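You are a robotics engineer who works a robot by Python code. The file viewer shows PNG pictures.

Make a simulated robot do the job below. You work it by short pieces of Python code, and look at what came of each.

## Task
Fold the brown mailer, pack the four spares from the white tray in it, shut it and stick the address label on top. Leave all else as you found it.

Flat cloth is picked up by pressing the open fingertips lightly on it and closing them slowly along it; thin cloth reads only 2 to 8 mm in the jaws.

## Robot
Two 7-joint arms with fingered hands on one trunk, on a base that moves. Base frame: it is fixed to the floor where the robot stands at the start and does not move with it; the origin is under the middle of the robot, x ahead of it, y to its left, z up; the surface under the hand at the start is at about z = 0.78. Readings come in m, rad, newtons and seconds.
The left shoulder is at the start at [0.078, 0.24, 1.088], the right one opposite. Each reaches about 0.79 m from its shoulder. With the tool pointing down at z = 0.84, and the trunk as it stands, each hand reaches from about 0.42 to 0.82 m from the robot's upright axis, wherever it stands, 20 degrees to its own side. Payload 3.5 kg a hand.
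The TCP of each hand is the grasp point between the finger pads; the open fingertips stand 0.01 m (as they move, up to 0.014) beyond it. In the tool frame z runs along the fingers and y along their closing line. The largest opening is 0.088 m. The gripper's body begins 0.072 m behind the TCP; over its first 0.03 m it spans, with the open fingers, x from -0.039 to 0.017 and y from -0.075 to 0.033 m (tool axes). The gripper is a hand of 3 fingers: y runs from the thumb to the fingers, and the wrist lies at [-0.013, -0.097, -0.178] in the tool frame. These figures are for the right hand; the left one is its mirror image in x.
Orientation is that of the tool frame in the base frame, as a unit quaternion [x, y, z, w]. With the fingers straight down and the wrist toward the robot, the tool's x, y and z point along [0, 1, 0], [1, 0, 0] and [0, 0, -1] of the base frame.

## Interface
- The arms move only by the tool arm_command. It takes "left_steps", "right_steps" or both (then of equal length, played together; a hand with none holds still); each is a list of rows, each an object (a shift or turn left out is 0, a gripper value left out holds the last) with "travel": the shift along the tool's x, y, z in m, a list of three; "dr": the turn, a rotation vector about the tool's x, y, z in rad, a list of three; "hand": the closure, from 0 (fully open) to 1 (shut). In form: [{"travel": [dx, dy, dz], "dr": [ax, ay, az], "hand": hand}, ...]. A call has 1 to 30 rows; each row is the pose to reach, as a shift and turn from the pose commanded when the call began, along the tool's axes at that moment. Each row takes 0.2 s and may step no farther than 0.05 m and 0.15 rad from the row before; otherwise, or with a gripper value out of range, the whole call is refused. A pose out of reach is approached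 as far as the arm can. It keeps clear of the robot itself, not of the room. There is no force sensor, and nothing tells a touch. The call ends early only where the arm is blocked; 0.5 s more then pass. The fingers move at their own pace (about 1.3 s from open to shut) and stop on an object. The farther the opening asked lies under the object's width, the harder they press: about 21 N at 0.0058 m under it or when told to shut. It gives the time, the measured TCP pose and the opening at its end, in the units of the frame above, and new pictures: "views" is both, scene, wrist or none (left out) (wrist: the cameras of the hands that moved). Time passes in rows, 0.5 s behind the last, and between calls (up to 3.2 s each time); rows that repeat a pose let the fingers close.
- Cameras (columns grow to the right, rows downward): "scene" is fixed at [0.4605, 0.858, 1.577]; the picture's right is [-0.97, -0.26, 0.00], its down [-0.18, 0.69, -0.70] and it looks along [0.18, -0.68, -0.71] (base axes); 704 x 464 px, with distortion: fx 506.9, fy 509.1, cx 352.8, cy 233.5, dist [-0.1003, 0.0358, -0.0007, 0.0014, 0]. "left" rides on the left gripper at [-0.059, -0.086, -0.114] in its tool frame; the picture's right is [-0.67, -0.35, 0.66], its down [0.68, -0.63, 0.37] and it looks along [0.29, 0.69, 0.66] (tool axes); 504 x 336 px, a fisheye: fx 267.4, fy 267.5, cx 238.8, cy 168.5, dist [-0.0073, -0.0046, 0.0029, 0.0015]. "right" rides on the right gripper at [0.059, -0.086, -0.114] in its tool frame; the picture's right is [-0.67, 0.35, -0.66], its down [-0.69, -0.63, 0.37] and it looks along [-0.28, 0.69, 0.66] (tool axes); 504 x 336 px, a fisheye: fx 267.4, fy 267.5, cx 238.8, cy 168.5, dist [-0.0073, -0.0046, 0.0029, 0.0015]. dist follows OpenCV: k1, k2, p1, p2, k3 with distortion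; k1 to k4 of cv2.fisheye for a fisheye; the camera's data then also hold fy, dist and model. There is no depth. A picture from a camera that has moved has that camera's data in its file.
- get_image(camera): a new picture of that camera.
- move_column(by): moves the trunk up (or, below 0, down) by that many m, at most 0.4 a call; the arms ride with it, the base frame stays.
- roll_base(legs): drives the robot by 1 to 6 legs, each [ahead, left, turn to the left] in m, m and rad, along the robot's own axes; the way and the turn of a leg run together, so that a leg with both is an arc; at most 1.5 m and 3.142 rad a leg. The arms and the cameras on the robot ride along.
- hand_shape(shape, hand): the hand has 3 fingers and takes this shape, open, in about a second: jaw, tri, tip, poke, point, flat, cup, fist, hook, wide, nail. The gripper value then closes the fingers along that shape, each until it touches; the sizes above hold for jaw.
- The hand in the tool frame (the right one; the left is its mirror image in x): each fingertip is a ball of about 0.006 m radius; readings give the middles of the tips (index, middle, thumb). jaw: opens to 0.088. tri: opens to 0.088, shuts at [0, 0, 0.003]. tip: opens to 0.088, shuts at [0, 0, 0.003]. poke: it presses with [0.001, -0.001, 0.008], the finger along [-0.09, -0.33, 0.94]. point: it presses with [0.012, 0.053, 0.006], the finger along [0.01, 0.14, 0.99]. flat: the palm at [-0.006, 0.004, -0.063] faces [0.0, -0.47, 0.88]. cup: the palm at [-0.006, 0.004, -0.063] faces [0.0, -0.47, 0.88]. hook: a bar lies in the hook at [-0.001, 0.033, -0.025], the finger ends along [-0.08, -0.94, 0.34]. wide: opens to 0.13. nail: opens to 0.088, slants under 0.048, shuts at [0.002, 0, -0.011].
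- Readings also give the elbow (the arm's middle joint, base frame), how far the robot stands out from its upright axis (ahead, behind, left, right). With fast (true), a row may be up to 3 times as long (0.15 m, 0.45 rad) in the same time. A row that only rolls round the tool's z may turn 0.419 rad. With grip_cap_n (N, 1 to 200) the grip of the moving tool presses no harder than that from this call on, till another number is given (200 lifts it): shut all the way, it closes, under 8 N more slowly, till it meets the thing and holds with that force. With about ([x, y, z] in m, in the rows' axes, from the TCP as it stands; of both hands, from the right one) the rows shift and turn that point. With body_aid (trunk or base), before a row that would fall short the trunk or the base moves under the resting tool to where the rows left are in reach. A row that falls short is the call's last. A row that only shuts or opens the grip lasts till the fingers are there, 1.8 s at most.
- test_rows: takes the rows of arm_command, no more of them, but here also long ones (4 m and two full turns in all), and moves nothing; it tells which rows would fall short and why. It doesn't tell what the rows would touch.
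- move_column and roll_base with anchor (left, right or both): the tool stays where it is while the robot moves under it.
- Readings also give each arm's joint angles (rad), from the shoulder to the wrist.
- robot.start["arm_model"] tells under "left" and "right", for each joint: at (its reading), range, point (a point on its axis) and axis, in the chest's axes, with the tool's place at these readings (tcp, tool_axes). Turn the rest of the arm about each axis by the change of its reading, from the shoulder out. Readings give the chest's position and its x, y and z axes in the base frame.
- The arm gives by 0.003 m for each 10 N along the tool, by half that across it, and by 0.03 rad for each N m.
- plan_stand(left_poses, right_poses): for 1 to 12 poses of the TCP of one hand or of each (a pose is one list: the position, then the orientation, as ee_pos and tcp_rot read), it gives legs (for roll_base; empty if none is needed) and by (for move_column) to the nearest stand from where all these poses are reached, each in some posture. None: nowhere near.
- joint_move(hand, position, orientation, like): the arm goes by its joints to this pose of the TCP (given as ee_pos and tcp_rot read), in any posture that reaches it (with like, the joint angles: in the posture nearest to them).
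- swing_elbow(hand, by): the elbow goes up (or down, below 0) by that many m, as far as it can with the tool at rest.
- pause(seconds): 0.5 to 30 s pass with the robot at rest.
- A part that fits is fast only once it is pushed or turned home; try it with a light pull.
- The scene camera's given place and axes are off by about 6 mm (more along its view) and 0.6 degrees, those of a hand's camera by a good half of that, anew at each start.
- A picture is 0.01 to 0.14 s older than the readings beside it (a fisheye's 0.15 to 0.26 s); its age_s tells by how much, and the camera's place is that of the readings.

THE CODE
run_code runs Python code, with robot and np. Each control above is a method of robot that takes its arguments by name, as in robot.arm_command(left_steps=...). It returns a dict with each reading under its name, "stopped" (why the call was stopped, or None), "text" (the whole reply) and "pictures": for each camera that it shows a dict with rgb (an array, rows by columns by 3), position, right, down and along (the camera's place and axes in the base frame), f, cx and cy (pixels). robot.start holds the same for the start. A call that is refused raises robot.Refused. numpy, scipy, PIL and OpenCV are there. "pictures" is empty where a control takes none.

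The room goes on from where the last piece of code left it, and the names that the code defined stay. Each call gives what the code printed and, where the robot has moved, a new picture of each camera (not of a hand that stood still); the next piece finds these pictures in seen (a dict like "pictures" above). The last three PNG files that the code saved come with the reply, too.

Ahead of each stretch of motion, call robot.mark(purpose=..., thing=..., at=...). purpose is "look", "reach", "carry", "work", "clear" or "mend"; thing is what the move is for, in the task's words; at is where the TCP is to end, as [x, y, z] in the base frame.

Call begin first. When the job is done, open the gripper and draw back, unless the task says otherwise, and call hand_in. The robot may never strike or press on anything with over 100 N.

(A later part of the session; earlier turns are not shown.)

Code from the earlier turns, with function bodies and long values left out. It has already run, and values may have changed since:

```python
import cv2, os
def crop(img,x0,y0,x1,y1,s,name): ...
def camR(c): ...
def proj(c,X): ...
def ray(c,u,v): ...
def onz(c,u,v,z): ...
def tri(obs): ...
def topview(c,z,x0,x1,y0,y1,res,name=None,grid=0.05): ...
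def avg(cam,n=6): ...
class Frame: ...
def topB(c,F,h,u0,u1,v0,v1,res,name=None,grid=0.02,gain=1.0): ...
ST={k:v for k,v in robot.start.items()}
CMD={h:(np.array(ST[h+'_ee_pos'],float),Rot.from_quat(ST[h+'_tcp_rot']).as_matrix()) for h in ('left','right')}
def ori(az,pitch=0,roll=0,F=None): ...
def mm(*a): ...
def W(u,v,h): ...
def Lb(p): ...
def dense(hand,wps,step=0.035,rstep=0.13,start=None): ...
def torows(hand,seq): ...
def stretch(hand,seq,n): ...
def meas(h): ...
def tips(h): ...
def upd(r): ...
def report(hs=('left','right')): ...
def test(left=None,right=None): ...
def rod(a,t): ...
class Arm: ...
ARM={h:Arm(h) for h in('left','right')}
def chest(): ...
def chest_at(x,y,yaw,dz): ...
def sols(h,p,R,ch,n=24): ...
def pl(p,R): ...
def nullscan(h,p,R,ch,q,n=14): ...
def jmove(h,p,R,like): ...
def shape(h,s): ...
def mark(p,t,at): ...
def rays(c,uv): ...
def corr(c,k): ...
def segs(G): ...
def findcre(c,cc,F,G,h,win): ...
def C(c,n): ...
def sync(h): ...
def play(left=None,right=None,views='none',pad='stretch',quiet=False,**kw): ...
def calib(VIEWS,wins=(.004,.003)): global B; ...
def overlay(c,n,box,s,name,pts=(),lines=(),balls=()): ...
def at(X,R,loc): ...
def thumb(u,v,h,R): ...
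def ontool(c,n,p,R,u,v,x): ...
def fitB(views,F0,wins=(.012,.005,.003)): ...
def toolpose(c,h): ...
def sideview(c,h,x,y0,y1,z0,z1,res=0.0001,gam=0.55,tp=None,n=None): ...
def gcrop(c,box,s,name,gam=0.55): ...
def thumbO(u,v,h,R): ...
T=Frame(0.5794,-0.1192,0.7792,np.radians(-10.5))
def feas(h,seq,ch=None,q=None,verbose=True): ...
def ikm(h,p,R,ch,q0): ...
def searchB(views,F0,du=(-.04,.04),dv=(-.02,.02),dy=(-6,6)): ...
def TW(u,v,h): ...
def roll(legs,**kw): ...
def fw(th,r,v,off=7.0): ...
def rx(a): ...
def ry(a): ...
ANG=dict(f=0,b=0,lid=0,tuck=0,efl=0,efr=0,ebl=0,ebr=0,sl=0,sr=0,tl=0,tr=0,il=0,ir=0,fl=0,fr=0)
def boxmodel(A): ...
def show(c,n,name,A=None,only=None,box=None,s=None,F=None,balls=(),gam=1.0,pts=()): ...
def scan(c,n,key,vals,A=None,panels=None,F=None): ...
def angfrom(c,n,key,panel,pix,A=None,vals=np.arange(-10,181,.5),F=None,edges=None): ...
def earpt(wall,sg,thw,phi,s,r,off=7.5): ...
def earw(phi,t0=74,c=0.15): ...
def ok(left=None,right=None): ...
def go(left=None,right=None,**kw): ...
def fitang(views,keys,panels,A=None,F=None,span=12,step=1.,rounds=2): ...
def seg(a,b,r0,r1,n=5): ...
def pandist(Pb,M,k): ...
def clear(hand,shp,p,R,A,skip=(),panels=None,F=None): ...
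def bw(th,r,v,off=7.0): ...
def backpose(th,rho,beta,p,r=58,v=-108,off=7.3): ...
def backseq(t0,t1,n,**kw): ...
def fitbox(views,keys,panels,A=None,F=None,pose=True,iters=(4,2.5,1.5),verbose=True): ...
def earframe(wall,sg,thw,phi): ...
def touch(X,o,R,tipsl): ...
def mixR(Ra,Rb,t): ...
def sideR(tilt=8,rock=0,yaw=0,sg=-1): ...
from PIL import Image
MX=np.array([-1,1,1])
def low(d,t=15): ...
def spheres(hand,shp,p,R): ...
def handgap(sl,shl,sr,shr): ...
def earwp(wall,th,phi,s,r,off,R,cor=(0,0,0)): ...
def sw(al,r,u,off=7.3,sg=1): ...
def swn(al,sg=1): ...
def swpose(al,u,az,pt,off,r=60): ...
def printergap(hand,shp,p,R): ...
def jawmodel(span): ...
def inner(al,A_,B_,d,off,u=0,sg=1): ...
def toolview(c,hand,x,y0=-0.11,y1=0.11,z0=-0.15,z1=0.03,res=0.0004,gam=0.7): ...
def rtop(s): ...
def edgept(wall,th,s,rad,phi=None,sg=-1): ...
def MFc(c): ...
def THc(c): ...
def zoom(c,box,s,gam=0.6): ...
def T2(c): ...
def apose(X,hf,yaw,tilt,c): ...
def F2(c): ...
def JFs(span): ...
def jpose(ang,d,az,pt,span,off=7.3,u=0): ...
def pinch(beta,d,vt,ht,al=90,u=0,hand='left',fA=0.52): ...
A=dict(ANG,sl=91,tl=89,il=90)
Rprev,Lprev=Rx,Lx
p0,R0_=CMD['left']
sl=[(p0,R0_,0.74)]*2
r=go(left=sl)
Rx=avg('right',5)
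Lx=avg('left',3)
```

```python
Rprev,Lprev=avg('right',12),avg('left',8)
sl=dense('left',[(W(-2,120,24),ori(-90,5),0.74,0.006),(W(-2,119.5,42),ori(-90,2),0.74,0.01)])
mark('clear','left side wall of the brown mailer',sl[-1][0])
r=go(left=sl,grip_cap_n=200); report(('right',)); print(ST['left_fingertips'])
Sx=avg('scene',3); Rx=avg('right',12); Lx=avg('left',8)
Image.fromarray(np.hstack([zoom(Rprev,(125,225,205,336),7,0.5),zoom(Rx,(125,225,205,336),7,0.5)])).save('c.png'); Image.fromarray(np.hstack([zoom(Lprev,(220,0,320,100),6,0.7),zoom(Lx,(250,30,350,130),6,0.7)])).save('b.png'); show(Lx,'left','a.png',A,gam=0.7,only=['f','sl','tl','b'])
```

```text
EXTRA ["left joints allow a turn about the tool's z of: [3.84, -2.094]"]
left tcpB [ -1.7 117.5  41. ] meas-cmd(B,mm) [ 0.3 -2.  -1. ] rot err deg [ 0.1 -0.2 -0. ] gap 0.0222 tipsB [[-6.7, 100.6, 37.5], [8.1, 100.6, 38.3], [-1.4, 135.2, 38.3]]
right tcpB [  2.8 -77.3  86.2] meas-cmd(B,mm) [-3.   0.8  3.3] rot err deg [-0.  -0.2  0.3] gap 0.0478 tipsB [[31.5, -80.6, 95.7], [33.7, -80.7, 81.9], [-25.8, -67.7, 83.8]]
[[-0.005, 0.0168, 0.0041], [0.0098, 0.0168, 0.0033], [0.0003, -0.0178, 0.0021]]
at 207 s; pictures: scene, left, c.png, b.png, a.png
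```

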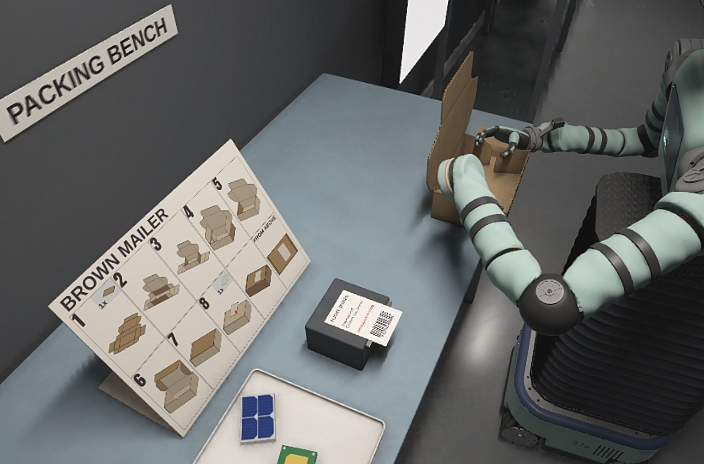

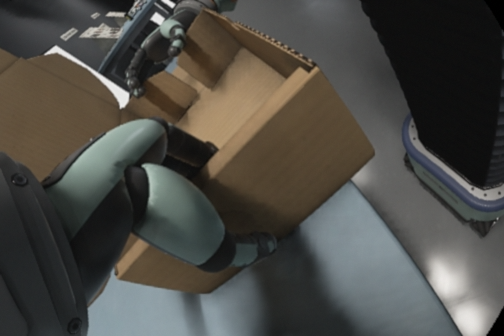

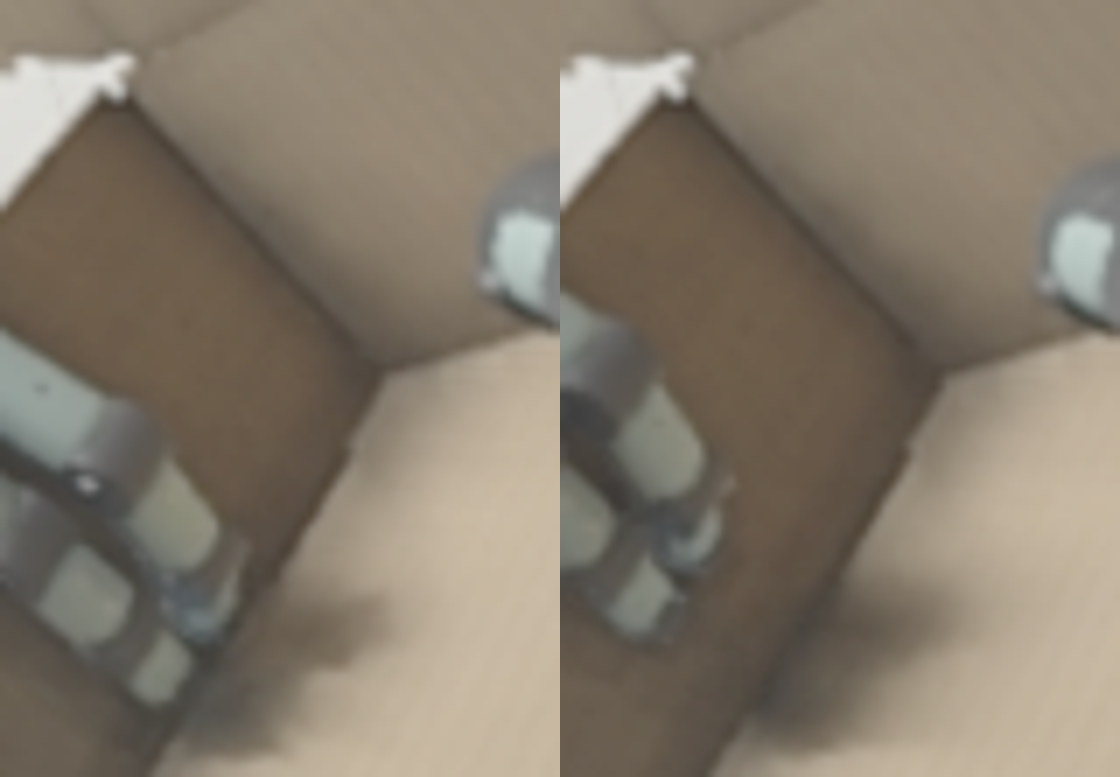

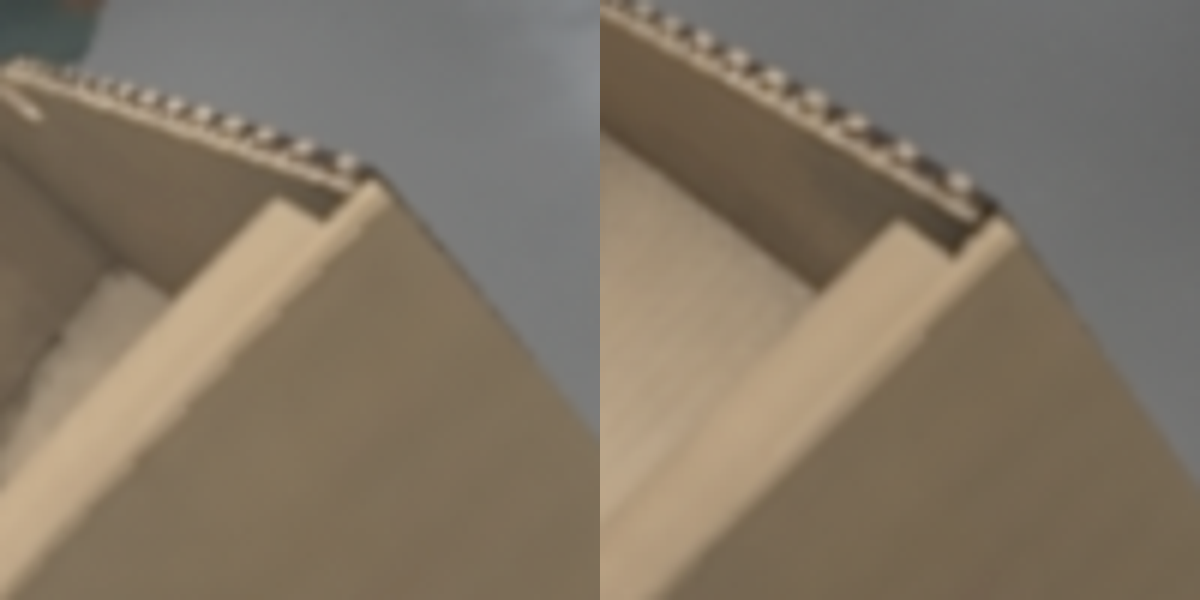

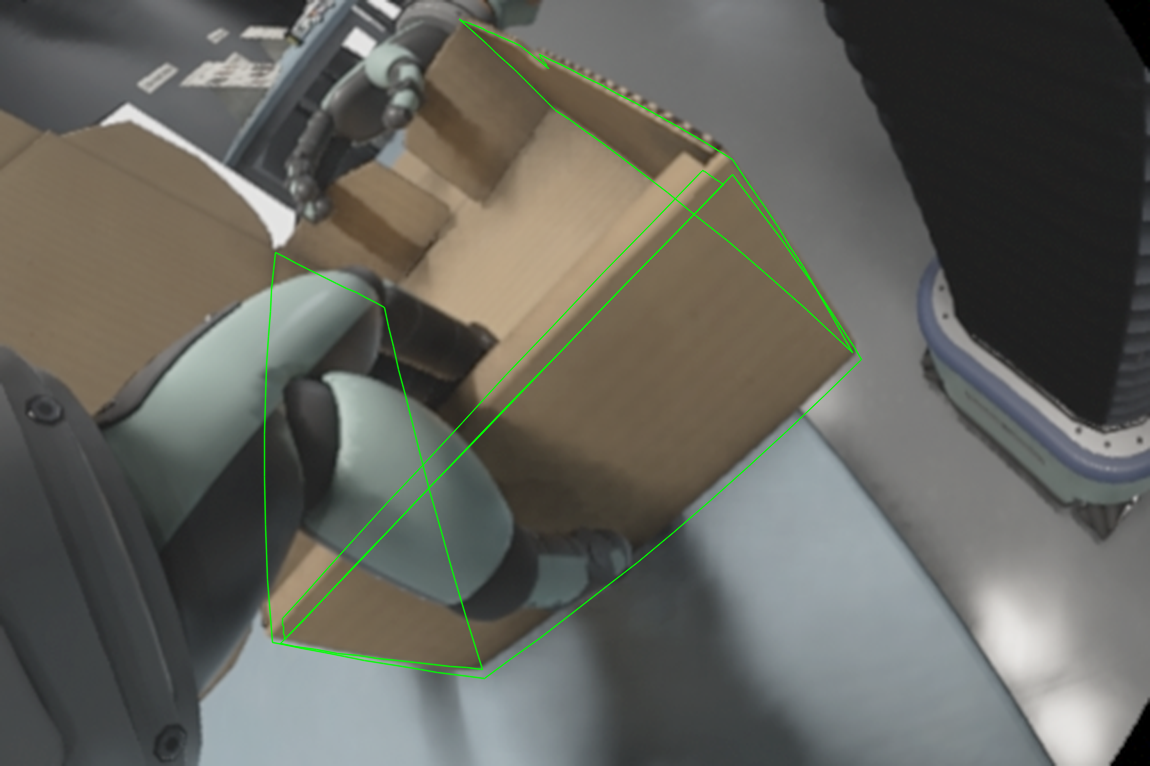

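```python
ANG.update(sl=92,tl=88,il=92,b=87,f=88,efl=90,ebl=90)
Bx,Ax=fitbox([('scene',Sx),('left',Lx),('right',Rx)],['b','f'],['b','tuck','fl','f','sl','fr','base'],iters=(3,2,1.2))
B=Bx; ANG.update(b=Ax['b'],f=Ax['f'])
for v in (-280,-250,-190,-120,120): print(v,'overhang',round(-224.5-(T.l(W(-77,v,0))*1000)[0],1))
def wc(span): return float(np.clip((143-span)/130,0,1))
def rpose(ang,d,az,pt,span,off=7.3,u=0):
    R=ori(az,pt); X,n=inner(*ang,d,off,u,-1); return (X-R@(JFs(span)*MX),R,wc(span))
AR=dict(ANG,efr=88,ebr=88,b=86,f=86)
q=np.array(ST['right_joint angles'])
for ang,d,az,pt,off,u in [((0,0,0),45,45,60,22,-68),((12,0,0),45,45,60,20,-68),((25,0,0),46,48,58,17,-68),((38,2,1),48,53,52,13,-62),((50,4,2),50,60,44,10,-42),((62,6,3),52,66,38,8,-22),((74,9,6),54,70,36,7.3,-8),((85,12,9),54,75,36,7.3,0),((92,18,13),52,81,36,7.3,0),((91,46,36),50,90,34,7.3,0)]:
    p,R,c=rpose(ang,d,az,pt,100,off,u); print(ang,Lb(p+R@(JFs(100)*MX)),'th',Lb(p+R@[0,-0.05,0.001]),low(clear('right',jawmodel(0.1),p,R,dict(AR,sr=ang[0],tr=ang[1],ir=ang[2])))); q=feas('right',[(p,R,0)]*8,q=q)
```

```text
fitbox shift [-3.   1.2] yaw -10.76 {'b': 86.6, 'f': 90.1} 0.141
-280 overhang 22.9
-250 overhang 22.8
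-190 overhang 22.5
-120 overhang 22.2
120 overhang 21.1
(0, 0, 0) [ -68.  -252.5  -21. ] th [-105.7 -287.4 -106.9] {'index': (9, 'ir'), 'middle': (3, 'ir')}
  err 0.0 mm margin (np.float64(0.77), np.int64(4)) q [-0.16  1.08 -0.65  1.75  0.27  1.05 -0.19] elbow [-0.06 -0.55  0.94]
(12, 0, 0) [ -68.  -253.8    8.3] th [-105.7 -288.7  -77.6] {'index': (8, 'ir'), 'middle': (6, 'ir')}
  err 0.0 mm margin (np.float64(0.65), np.int64(4)) q [-0.15  1.21 -0.7   1.86  0.42  1.05 -0.28] elbow [-0.05 -0.57  0.97]
(25, 0, 0) [ -68.  -248.5   40.5] th [-105.8 -287.5  -43.5] {'index': (7, 'ir'), 'middle': (7, 'ir')}
  err 0.0 mm margin (np.float64(0.52), np.int64(4)) q [-0.1   1.38 -0.76  2.    0.54  1.03 -0.33] elbow [-0.03 -0.58  1.01]
(38, 2, 1) [ -62.  -234.3   74.6] th [-101.4 -283.2   -3.3] {'index': (2, 'ir'), 'middle': (7, 'ir')}
  err 0.0 mm margin (np.float64(0.36), np.int64(4)) q [-0.04  1.58 -0.76  2.15  0.68  0.91 -0.28] elbow [-0.01 -0.6   1.07]
(50, 4, 2) [ -42.  -213.4  101.5] th [ -80.2 -275.6   33.1] {'index': (0, 'ir'), 'middle': (6, 'ir')}
  err 0.0 mm margin (np.float64(0.29), np.int64(4)) q [ 0.07  1.72 -0.68  2.22  0.67  0.68  0.03] elbow [ 0.01 -0.6   1.11]
(62, 6, 3) [ -22.  -186.8  122. ] th [ -56.3 -258.8   61.7] {'index': (-2, 'ir'), 'middle': (3, 'ir')}
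  err 0.0 mm margin (np.float64(0.28), np.int64(4)) q [ 0.27  1.72 -0.66  2.23  0.38  0.47  0.55] elbow [ 0.03 -0.6   1.11]
(74, 9, 6) [  -8.  -153.8  135.8] th [ -37.9 -230.    78.3] {'index': (-2, 'ir'), 'middle': (2, 'ir')}
  err 0.0 mm margin (np.float64(0.29), np.int64(4)) q [ 0.55  1.66 -0.8   2.22  0.06  0.38  0.98] elbow [ 0.06 -0.59  1.1 ]
(85, 12, 9) [   0.  -121.5  138.6] th [ -23.1 -200.    81. ] {'index': (-1, 'ir'), 'middle': (1, 'ir')}
  err 0.0 mm margin (np.float64(0.34), np.int64(4)) q [ 0.8   1.56 -0.98  2.17 -0.17  0.39  1.2 ] elbow [ 0.09 -0.59  1.09]
(92, 18, 13) [  0.  -96.2 132.1] th [ -14.8 -176.7   74.6] {'index': (0, 'ir'), 'middle': (0, 'ir')}
  err 0.0 mm margin (np.float64(0.42), np.int64(4)) q [ 0.93  1.46 -1.09  2.1  -0.31  0.47  1.27] elbow [ 0.12 -0.58  1.07]
(91, 46, 36) [  0.  -68.3  96.1] th [  -2.  -152.    41.4] {'index': (0, 'ir'), 'middle': (0, 'ir')}
  err 0.0 mm margin (np.float64(0.58), np.int64(4)) q [ 1.02  1.29 -1.17  1.93 -0.53  0.63  1.31] elbow [ 0.16 -0.56  1.04]
at 207 s; pictures: none, as the robot has not moved
```

```python
print(ARM['right'].rng.round(2).tolist())
p0,R0_=CMD['right']
Rst=ori(45,60)
pre=[(p0+[0,0,0.008],R0_,0.62),(p0+[0,0,0.024],R0_,0.62),(W(-30,-170,105),mixR(R0_,Rst,0.3),0.5,0.04),(W(-105,-265,40),mixR(R0_,Rst,0.85),0.33,0.04),(rpose((0,0,0),45,45,60,100,22,-100)[0]+B.R@mm(0,-10,0),Rst,0.33,0.04)]
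s0=dense('right',pre,rstep=0.148); q=feas('right',s0); print(len(s0),[low(clear('right',jawmodel((143-130*g)/1000),p,R,AR),12) for p,R,g in s0])
KR=[((0,0,0),45,45,60,22,-68),((12,0,0),45,45,60,20,-68),((25,0,0),46,48,58,17,-68),((38,2,1),48,53,52,13,-62),((50,4,2),50,60,44,10,-42),((62,6,3),52,66,38,8,-22),((74,9,6),54,70,36,7.3,-8),((85,12,9),54,75,36,7.3,0),((92,18,13),52,81,36,7.3,0),((91,31,24),50,87,35,7.3,0),((91,46,36),50,90,34,7.3,0)]
s1=dense('right',[rpose(a,d,az,pt,100,off,u) for a,d,az,pt,off,u in KR],start=s0[-1][:2],rstep=0.148); q=feas('right',s1,q=q)
s2=dense('right',[(W(0,-101,63),ori(90,23),0.5),(W(0,-110,35),ori(90,-5),0.5),(W(0,-120,36),ori(90,15),0.5),(W(0,-120,28),ori(90,-9),0.5),(W(0,-120,15),ori(90,6),0.5)],start=s1[-1][:2]); 
for i in range(0,len(s2),3): q=feas('right',s2[i:i+3],q=q)
print(ok(right=s0),ok(right=s0+s1),ok(right=s0+s1+s2))
```

```text
[[-1.15, 2.97], [-0.4, 2.57], [-2.57, 2.57], [0.03, 2.51], [-2.86, 2.86], [-2.86, 2.86], [-3.0, 3.0]]
  err 0.0 mm margin (np.float64(0.25), np.int64(4)) q [-0.3   1.04 -0.53  1.77  0.13  1.07 -0.13] elbow [-0.1  -0.54  0.94]
14 [{'middle': (3, 'ebr'), 'thumb': (7, 'efr')}, {}, {}, {'thumb': (11, 'efr')}, {}, {}, {}, {}, {}, {}, {}, {}, {'middle': (10, 'ir')}, {}]
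  err 0.0 mm margin (np.float64(0.29), np.int64(4)) q [ 1.08  1.3  -1.25  1.93 -0.44  0.62  1.24] elbow [ 0.17 -0.56  1.05]
  err 0.0 mm margin (np.float64(0.53), np.int64(4)) q [ 1.5   1.27 -1.65  1.99 -0.8   0.45  1.8 ] elbow [ 0.21 -0.54  1.11]
  err 0.0 mm margin (np.float64(0.52), np.int64(4)) q [ 1.87  1.09 -2.    1.98 -1.3   0.48  2.44] elbow [ 0.26 -0.48  1.17]
  err 0.0 mm margin (np.float64(0.53), np.int64(4)) q [ 1.35  1.28 -1.52  1.96 -0.95  0.52  1.83] elbow [ 0.2  -0.54  1.09]
  err 0.0 mm margin (np.float64(0.53), np.int64(4)) q [ 1.66  1.17 -1.77  1.99 -1.44  0.61  2.41] elbow [ 0.24 -0.51  1.13]
  err 0.0 mm margin (np.float64(0.47), np.int64(7)) q [ 1.42  1.19 -1.53  1.97 -1.51  0.68  2.34] elbow [ 0.22 -0.53  1.09]
  err 0.0 mm margin (np.float64(0.56), np.int64(4)) q [ 1.33  1.21 -1.47  1.96 -1.39  0.62  2.2 ] elbow [ 0.21 -0.53  1.07]
True True True
at 207 s; pictures: scene
```

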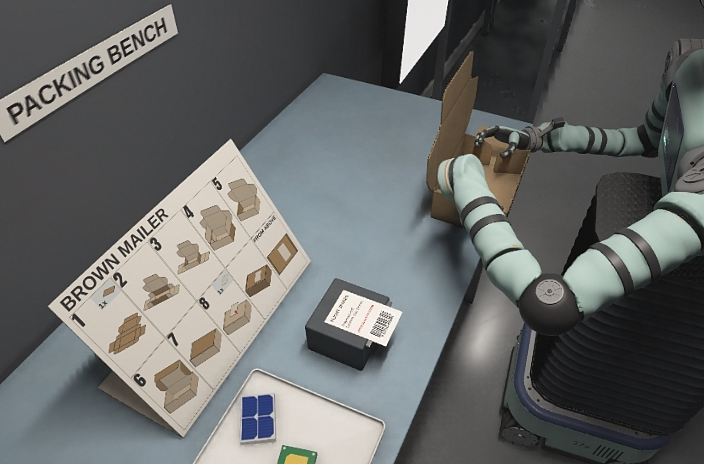

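```python
Rl=ori(-60,0)
sl=dense('left',[(W(-2,119,100),ori(-90,1),0.74,0.03),(W(0,55,92),ori(-72,0),1,0.03),(W(3,20,30),Rl,1,0.03),(W(3,20,17),Rl,1,0.008)],rstep=0.148)
print(len(sl),[low(clear('left',jawmodel((100-87*g)/1000),p,R,AR),12) for p,R,g in sl]); print(handgap(sl,jawmodel(0.03),s0,jawmodel(0.08)))
mark('reach','right side wall of the brown mailer',s0[-1][0])
r=go(left=sl,right=s0); print(ST['left_fingertips'],ST['right_fingertips'],ST['right_joint angles'])
Sx=avg('scene',4); Rx=avg('right',3); Lx=avg('left',3)
Bx,Ax=fitbox([('scene',Sx),('left',Lx),('right',Rx)],['b','f','efr','ebr','lid'],['b','tuck','fl','f','sl','fr','base','sr','ir','efr','ebr'],A=AR,iters=(3,2,1.2))
show(Sx,'scene','c.png',Ax,F=Bx,box=(390,40,570,270)); show(Rx,'right','b.png',Ax,F=Bx,gam=0.6); show(Lx,'left','a.png',Ax,F=Bx,gam=0.7)
```

```text
10 [{'index': (6, 'il'), 'middle': (6, 'il'), 'thumb': (7, 'sl')}, {}, {'thumb': (10, 'tl')}, {}, {}, {}, {}, {}, {}, {'index': (7, 'base'), 'middle': (6, 'base'), 'thumb': (6, 'base')}]
[145, 145, 177, 196, 212, 211, 211, 218, 227, 237, 248, 253, 263, 276]
EXTRA ["left joints allow a turn about the tool's z of: [4.538, -1.396]", "right joints allow a turn about the tool's z of: [1.396, -2.443]"]
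left tcpB [ 3.5 20.2 17.8] meas-cmd(B,mm) [0.5 0.2 0.8] rot err deg [ 0.   0.3 -0.1] gap 0.0 tipsB [[-1.2, 17.6, 14.8], [12.4, 23.0, 15.6], [5.7, 20.0, 17.0]]
right tcpB [-122.3 -279.   -67.5] meas-cmd(B,mm) [-1.6  1.2 -4.4] rot err deg [ 0.3  0.  -0.1] gap 0.0823 tipsB [[-106.7, -257.3, -26.2], [-97.0, -266.3, -26.5], [-138.7, -295.4, -110.8]]
[[-0.0054, -0.0001, 0.003], [0.0091, 0.002, 0.0022], [0.0018, 0.0013, 0.0008]] [[0.0046, 0.0489, 0.0023], [-0.0086, 0.049, 0.0029], [-0.0001, -0.0491, 0.0014]] [-0.349, 0.972, -0.447, 1.758, 0.019, 1.061, -0.042]
fitbox shift [ 2.6 -3.4] yaw -10.1 {'b': 88.6, 'f': 89.1, 'efr': 89.3, 'ebr': 84.0, 'lid': -1.8} 0.124
at 211 s; pictures: scene, right, left, c.png, b.png, a.png
```

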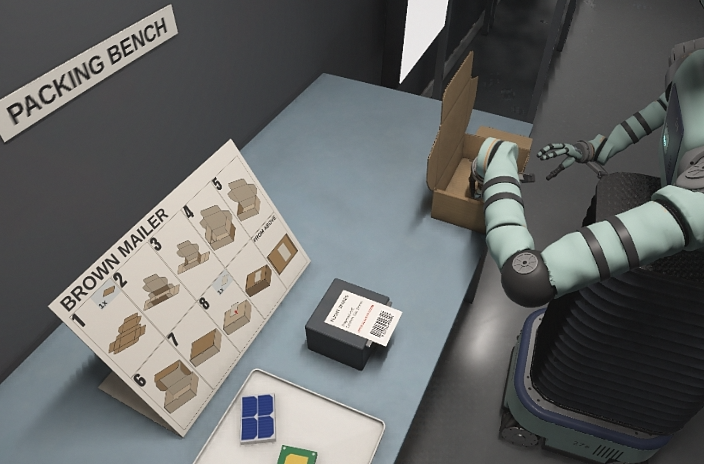

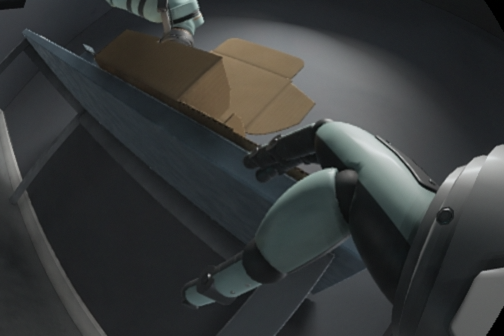

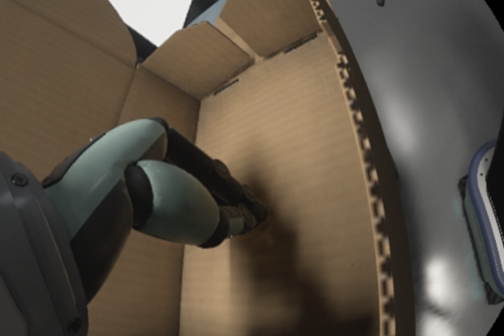

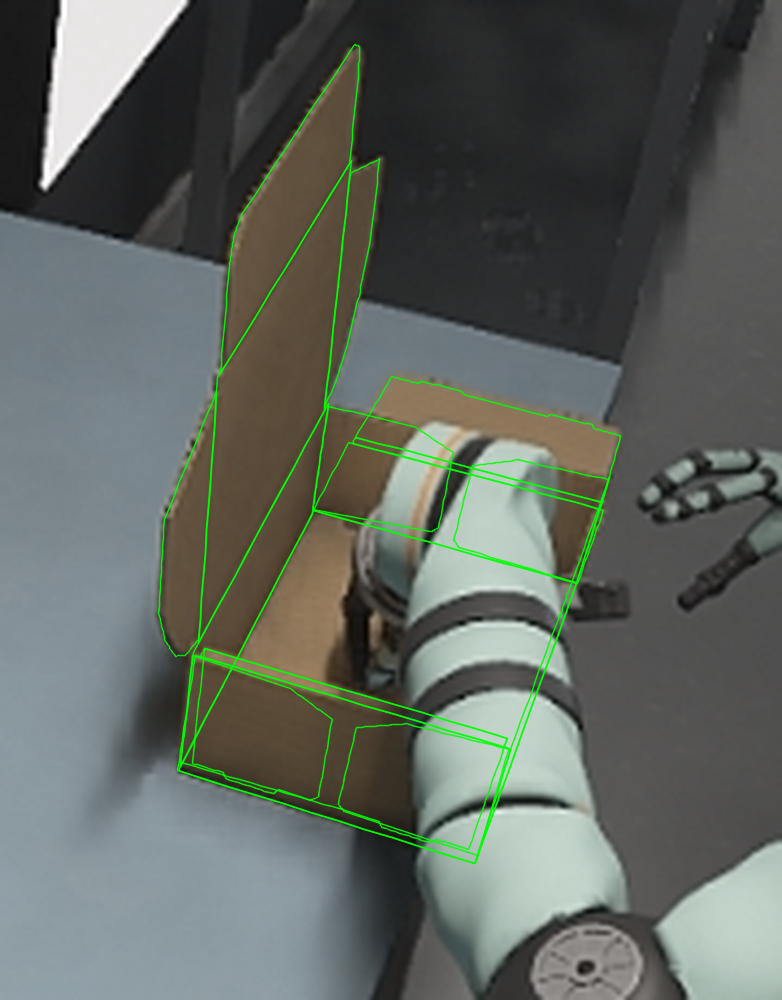

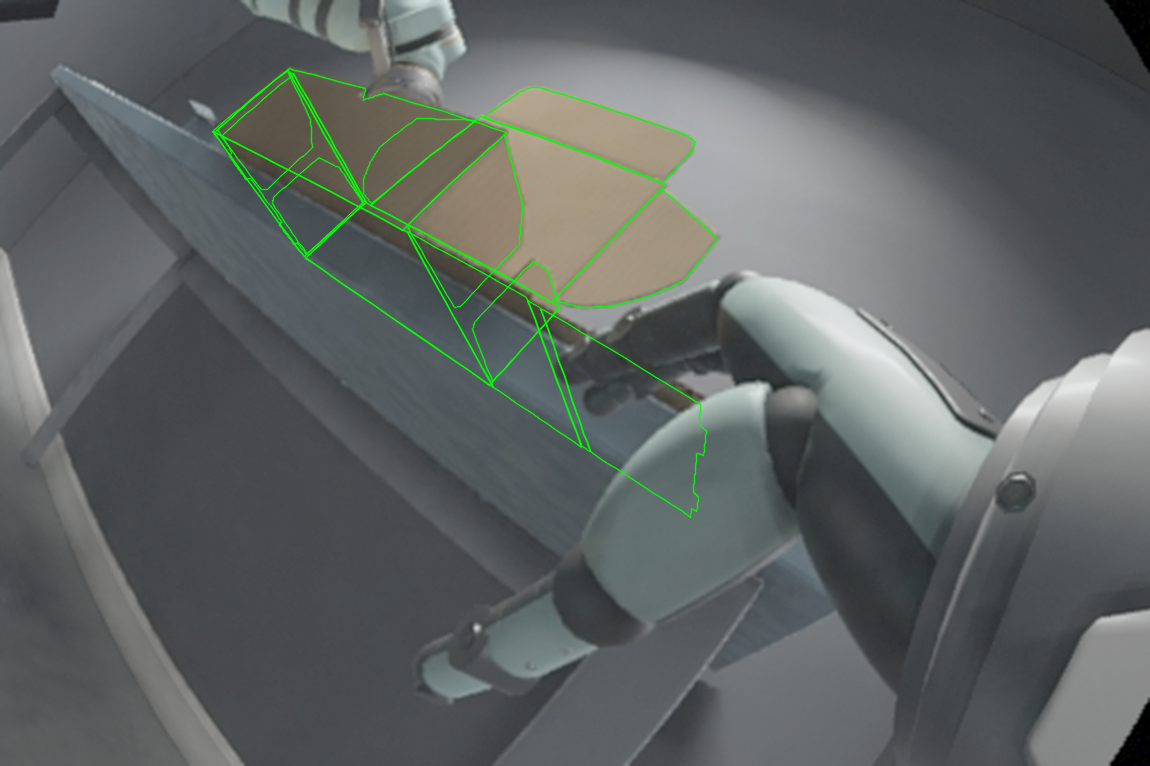

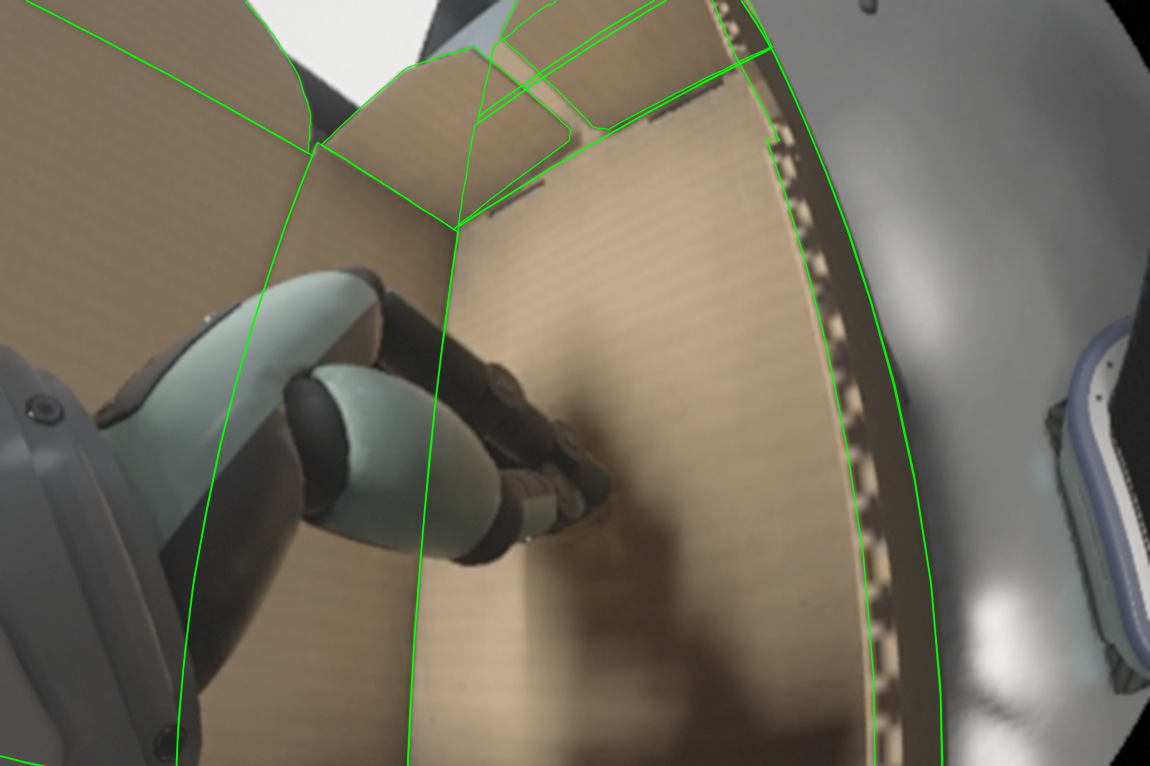

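```python
B=Frame(*Bx.w(mm(-0.5,1,0)),Bx.yaw); ANG.update(b=88,f=88,efr=89,ebr=85,lid=-1); AR=dict(ANG)
print([round(-224.5-(T.l(W(-75.2,v,0))*1000)[0],1) for v in (-280,-250,-120)])
c=C(Rx,'right'); s_=5; box=(120,80,330,220); im=zoom(Rx,box,s_,0.45).copy()
def drawl(im,c,P,box,s_,col):
    uv=((proj(c,P)+0.5-box[:2])*s_); cv2.polylines(im,[uv.round().astype(np.int32)],False,col,1)
t=np.linspace(-380,200,80)
for h,col in((0,(255,0,0)),(-25,(255,255,0))): drawl(im,c,np.array([TW(-224.5,v,h) for v in t]),np.array(box),s_,col)
drawl(im,c,np.array([W(-79.3,v,0) for v in np.linspace(120,-200,30)]+[W(-77+3*k,-207.5-75.5*k,0) for k in np.linspace(0,1,10)]),np.array(box),s_,(0,255,0))
Image.fromarray(im).save('a.png')
```

```text
[np.float64(15.9), np.float64(16.1), np.float64(17.0)]
at 211 s; pictures: a.png
```

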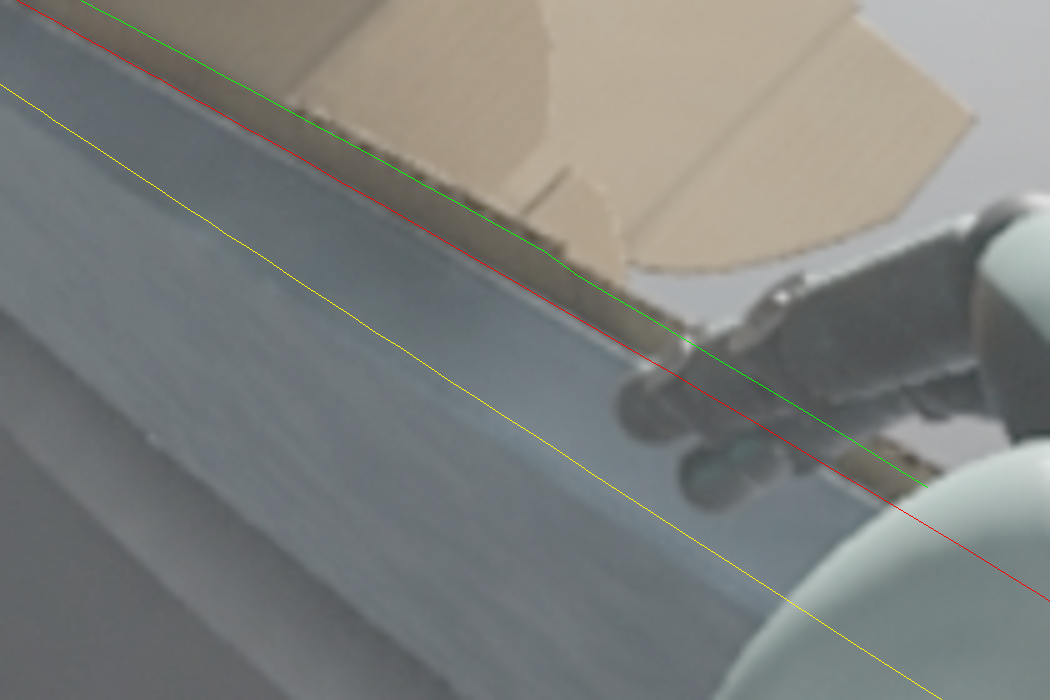

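```python
KR=[((0,0,0),45,45,60,20,-72.5),((8,0,0),45,45,60,19,-72.5),((17,0,0),45,45,60,20,-71),((27,0,0),46,48,57,20,-66),((38,2,1),48,53,52,15,-59),((50,4,2),50,60,44,10,-42),((62,6,3),52,66,38,8,-22),((73,8,5),54,70,36,7.3,-8),((83,10,7),55,75,36,7.3,0),((91,14,10),54,80,36,7.3,0),((92,21,16),52,84,36,7.3,0)]
wp=[rpose(a,d,az,pt,100,off,u) for a,d,az,pt,off,u in KR]
s1=dense('right',[wp[0]+(0.016,)]+wp[1:],rstep=0.148); print(len(s1))
sl=[(W(3,20,11),Rl,1),(W(3,20.5,6.5),Rl,1)]
mark('work','right side wall of the brown mailer',s1[-1][0])
r=go(left=sl,right=s1,pad='hold'); print(ST['left_fingertips'],ST['right_joint angles'])
Sx=avg('scene',3); Rx=avg('right',2); Lx=avg('left',2)
Bx,Ax=fitbox([('scene',Sx),('left',Lx),('right',Rx)],['sr','tr','ir'],['b','tuck','fl','f','sl','fr','sr','ir'],A=dict(ANG,sr=92,tr=21,ir=16),iters=(3,2,1.2))
show(Sx,'scene','c.png',Ax,F=Bx,box=(390,40,570,270)); show(Rx,'right','b.png',Ax,F=Bx,gam=0.6,only=['sr','ir','f','b','lid','fr']); show(Lx,'left','a.png',Ax,F=Bx,gam=0.7)
```

```text
16
EXTRA ["left joints allow a turn about the tool's z of: [3.142, -1.571]", "right joints allow a turn about the tool's z of: [2.094, -4.363]"]
left tcpB [ 3.  19.8 13.1] meas-cmd(B,mm) [-0.  -0.7  6.6] rot err deg [ 0.1  0.1 -0.1] gap 0.0 tipsB [[-1.9, 18.7, 11.5], [11.9, 22.5, 10.9], [4.5, 20.1, 11.8]]
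right tcpB [ -10.3 -132.8  101.1] meas-cmd(B,mm) [-4.  -0.3 -0.9] rot err deg [-0.  -0.   0.1] gap 0.0825 tipsB [[-10.8, -91.6, 128.0], [4.0, -92.9, 127.2], [-14.2, -171.5, 71.1]]
[[-0.0048, -0.0014, 0.0016], [0.0091, 0.002, 0.0022], [0.0015, 0.0005, 0.0013]] [0.955, 1.44, -1.098, 2.049, -0.374, 0.569, 1.264]
fitbox shift [ 0.6 -0.5] yaw -10.09 {'sr': 91.4, 'tr': 24.2, 'ir': 18.0} 0.136
at 215 s; pictures: scene, right, left, c.png, b.png, a.png
```

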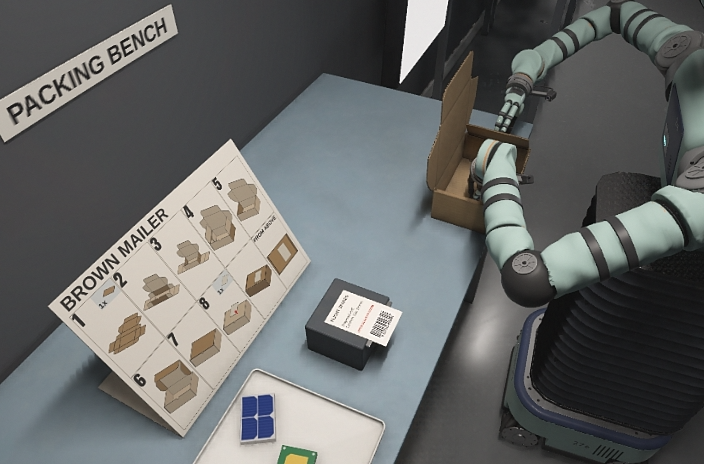

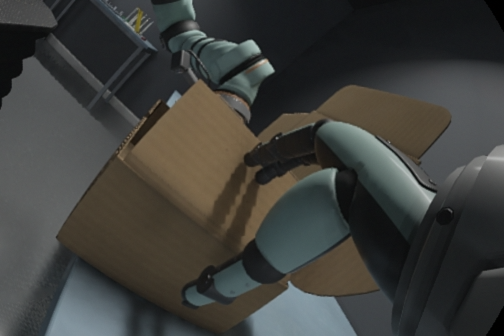

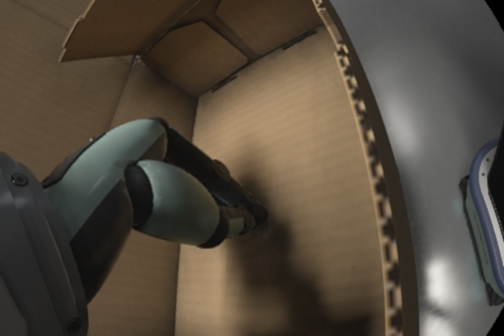

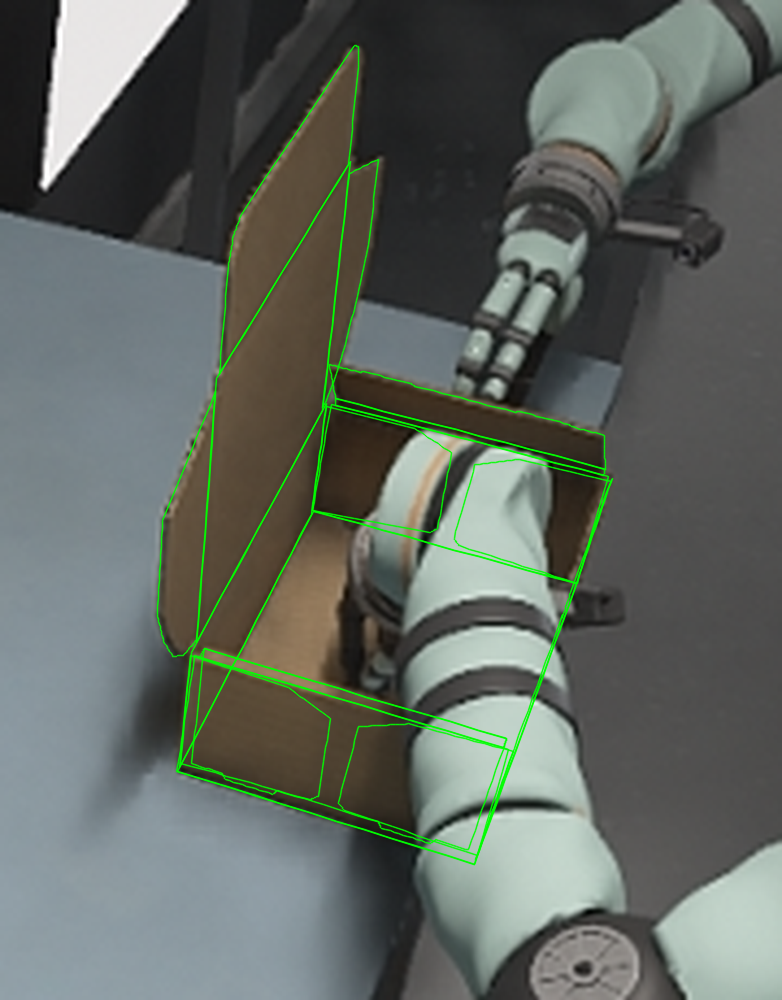

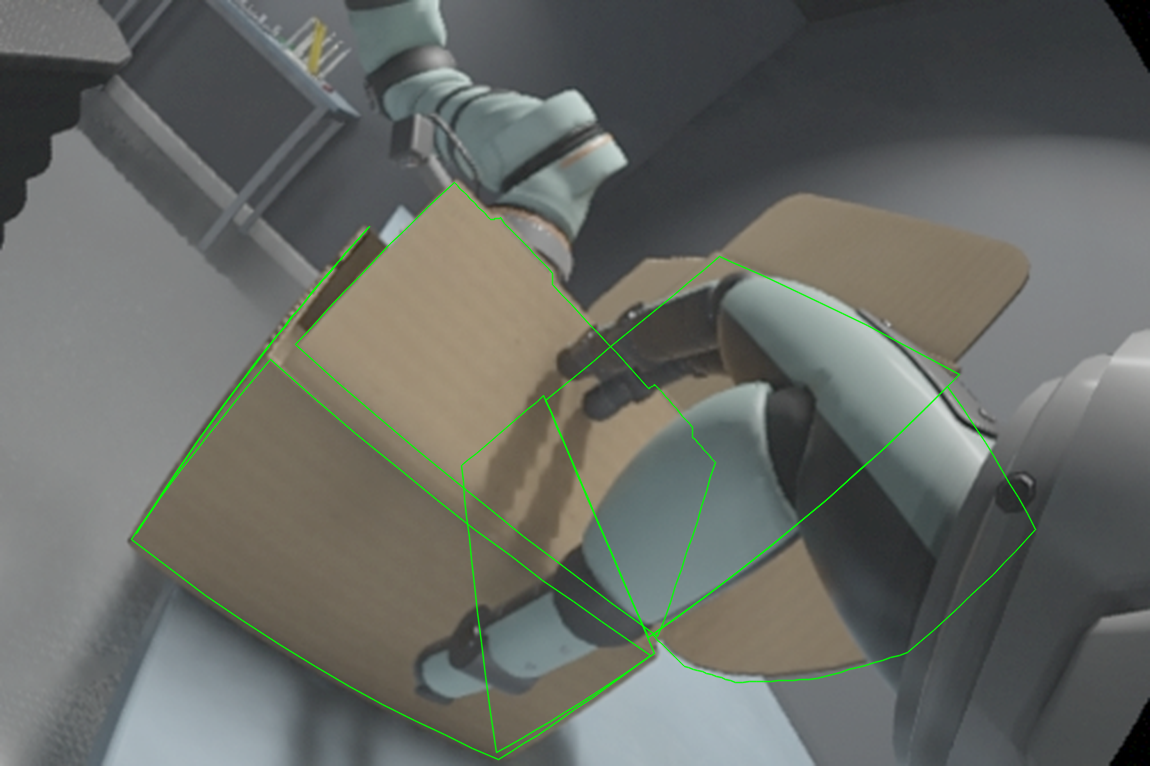

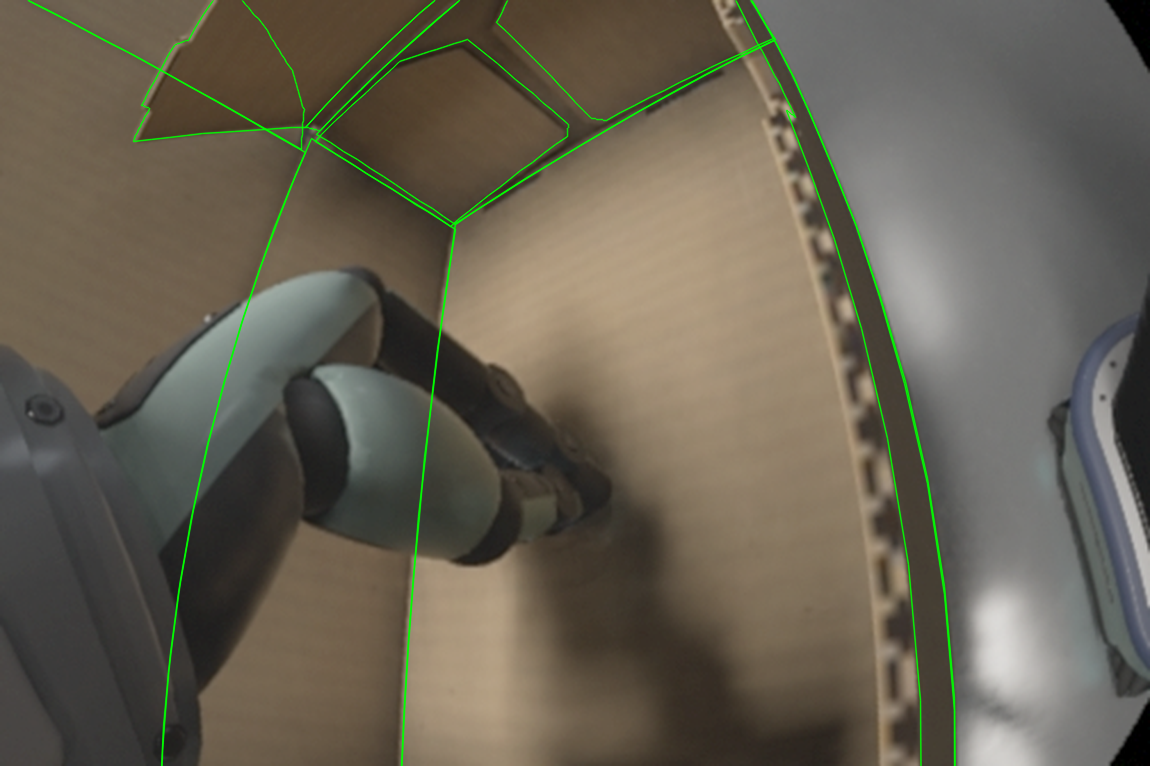

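```python
B=Frame(*((B.o+Bx.o)/2),B.yaw); ANG.update(sr=91.5,tr=24,ir=18); cor=B.R@mm(3.5,0,0)
wp=[rpose(a,d,az,pt,100) for a,d,az,pt in [((92,29,23),51,87,35),((91.5,37,30),50,89,35),((91,45,37),50,90,34)]]
K=[(88,50,144,43,92),(95,50,137,45,91.5),(103,50,133.5,46,91),(112,50.5,133,45.5,90),(121,51,133,44,90),(130,52,133,41,90),(138,53,133,38,90),(145,54,133,35,90),(151,55,133,33,90),(156,56,133,31.5,90)]
for be,d,vt,ht,al in K:
    w,span,pt=pinch(be,d,vt,ht,al,hand='right'); wp.append((w[0],w[1],wc(span))); 
wp=[(p+cor,R,c) for p,R,c in wp]; print([round(w[2],2) for w in wp],Lb(wp[-1][0]))
s=dense('right',wp); print(len(s),handgap([CMD['left']+(1,)]*len(s),jawmodel(0.012),s,jawmodel(0.08)))
mark('work','right inner wall of the brown mailer',s[-1][0])
r=go(right=s); print(ST['right_fingertips'],ST['right_joint angles'])
Sx=avg('scene',3); Rx=avg('right',2); Lx=avg('left',2); A=dict(ANG,sr=90,tr=81,ir=75)
show(Rx,'right','b.png',A,gam=0.6,only=['sr','tr','f','b','lid','fr']); show(Lx,'left','a.png',A,gam=0.7,only=['sr','tr','ir','base'])
```

```text
[0.33, 0.33, 0.33, 0.4, 0.47, 0.53, 0.57, 0.6, 0.63, 0.66, 0.69, 0.72, 0.75] [   1.5 -110.    34.2]
13 [89, 78, 70, 63, 58, 54, 51, 48, 46, 46, 47, 49, 49]
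EXTRA ["right joints allow a turn about the tool's z of: [0.349, -4.712]"]
right tcpB [  -1.6 -110.1   34.4] meas-cmd(B,mm) [-3.1 -0.1  0.2] rot err deg [-0.2  0.  -0.2] gap 0.0309 tipsB [[-6.4, -89.1, 30.9], [6.9, -88.8, 30.9], [-1.5, -129.7, 31.9]]
[[0.0049, 0.0211, 0.0032], [-0.0084, 0.0214, 0.0032], [-0.0001, -0.0195, 0.0028]] [1.878, 1.122, -2.051, 1.99, -1.075, 0.401, 2.234]
at 219 s; pictures: scene, right, b.png, a.png
```

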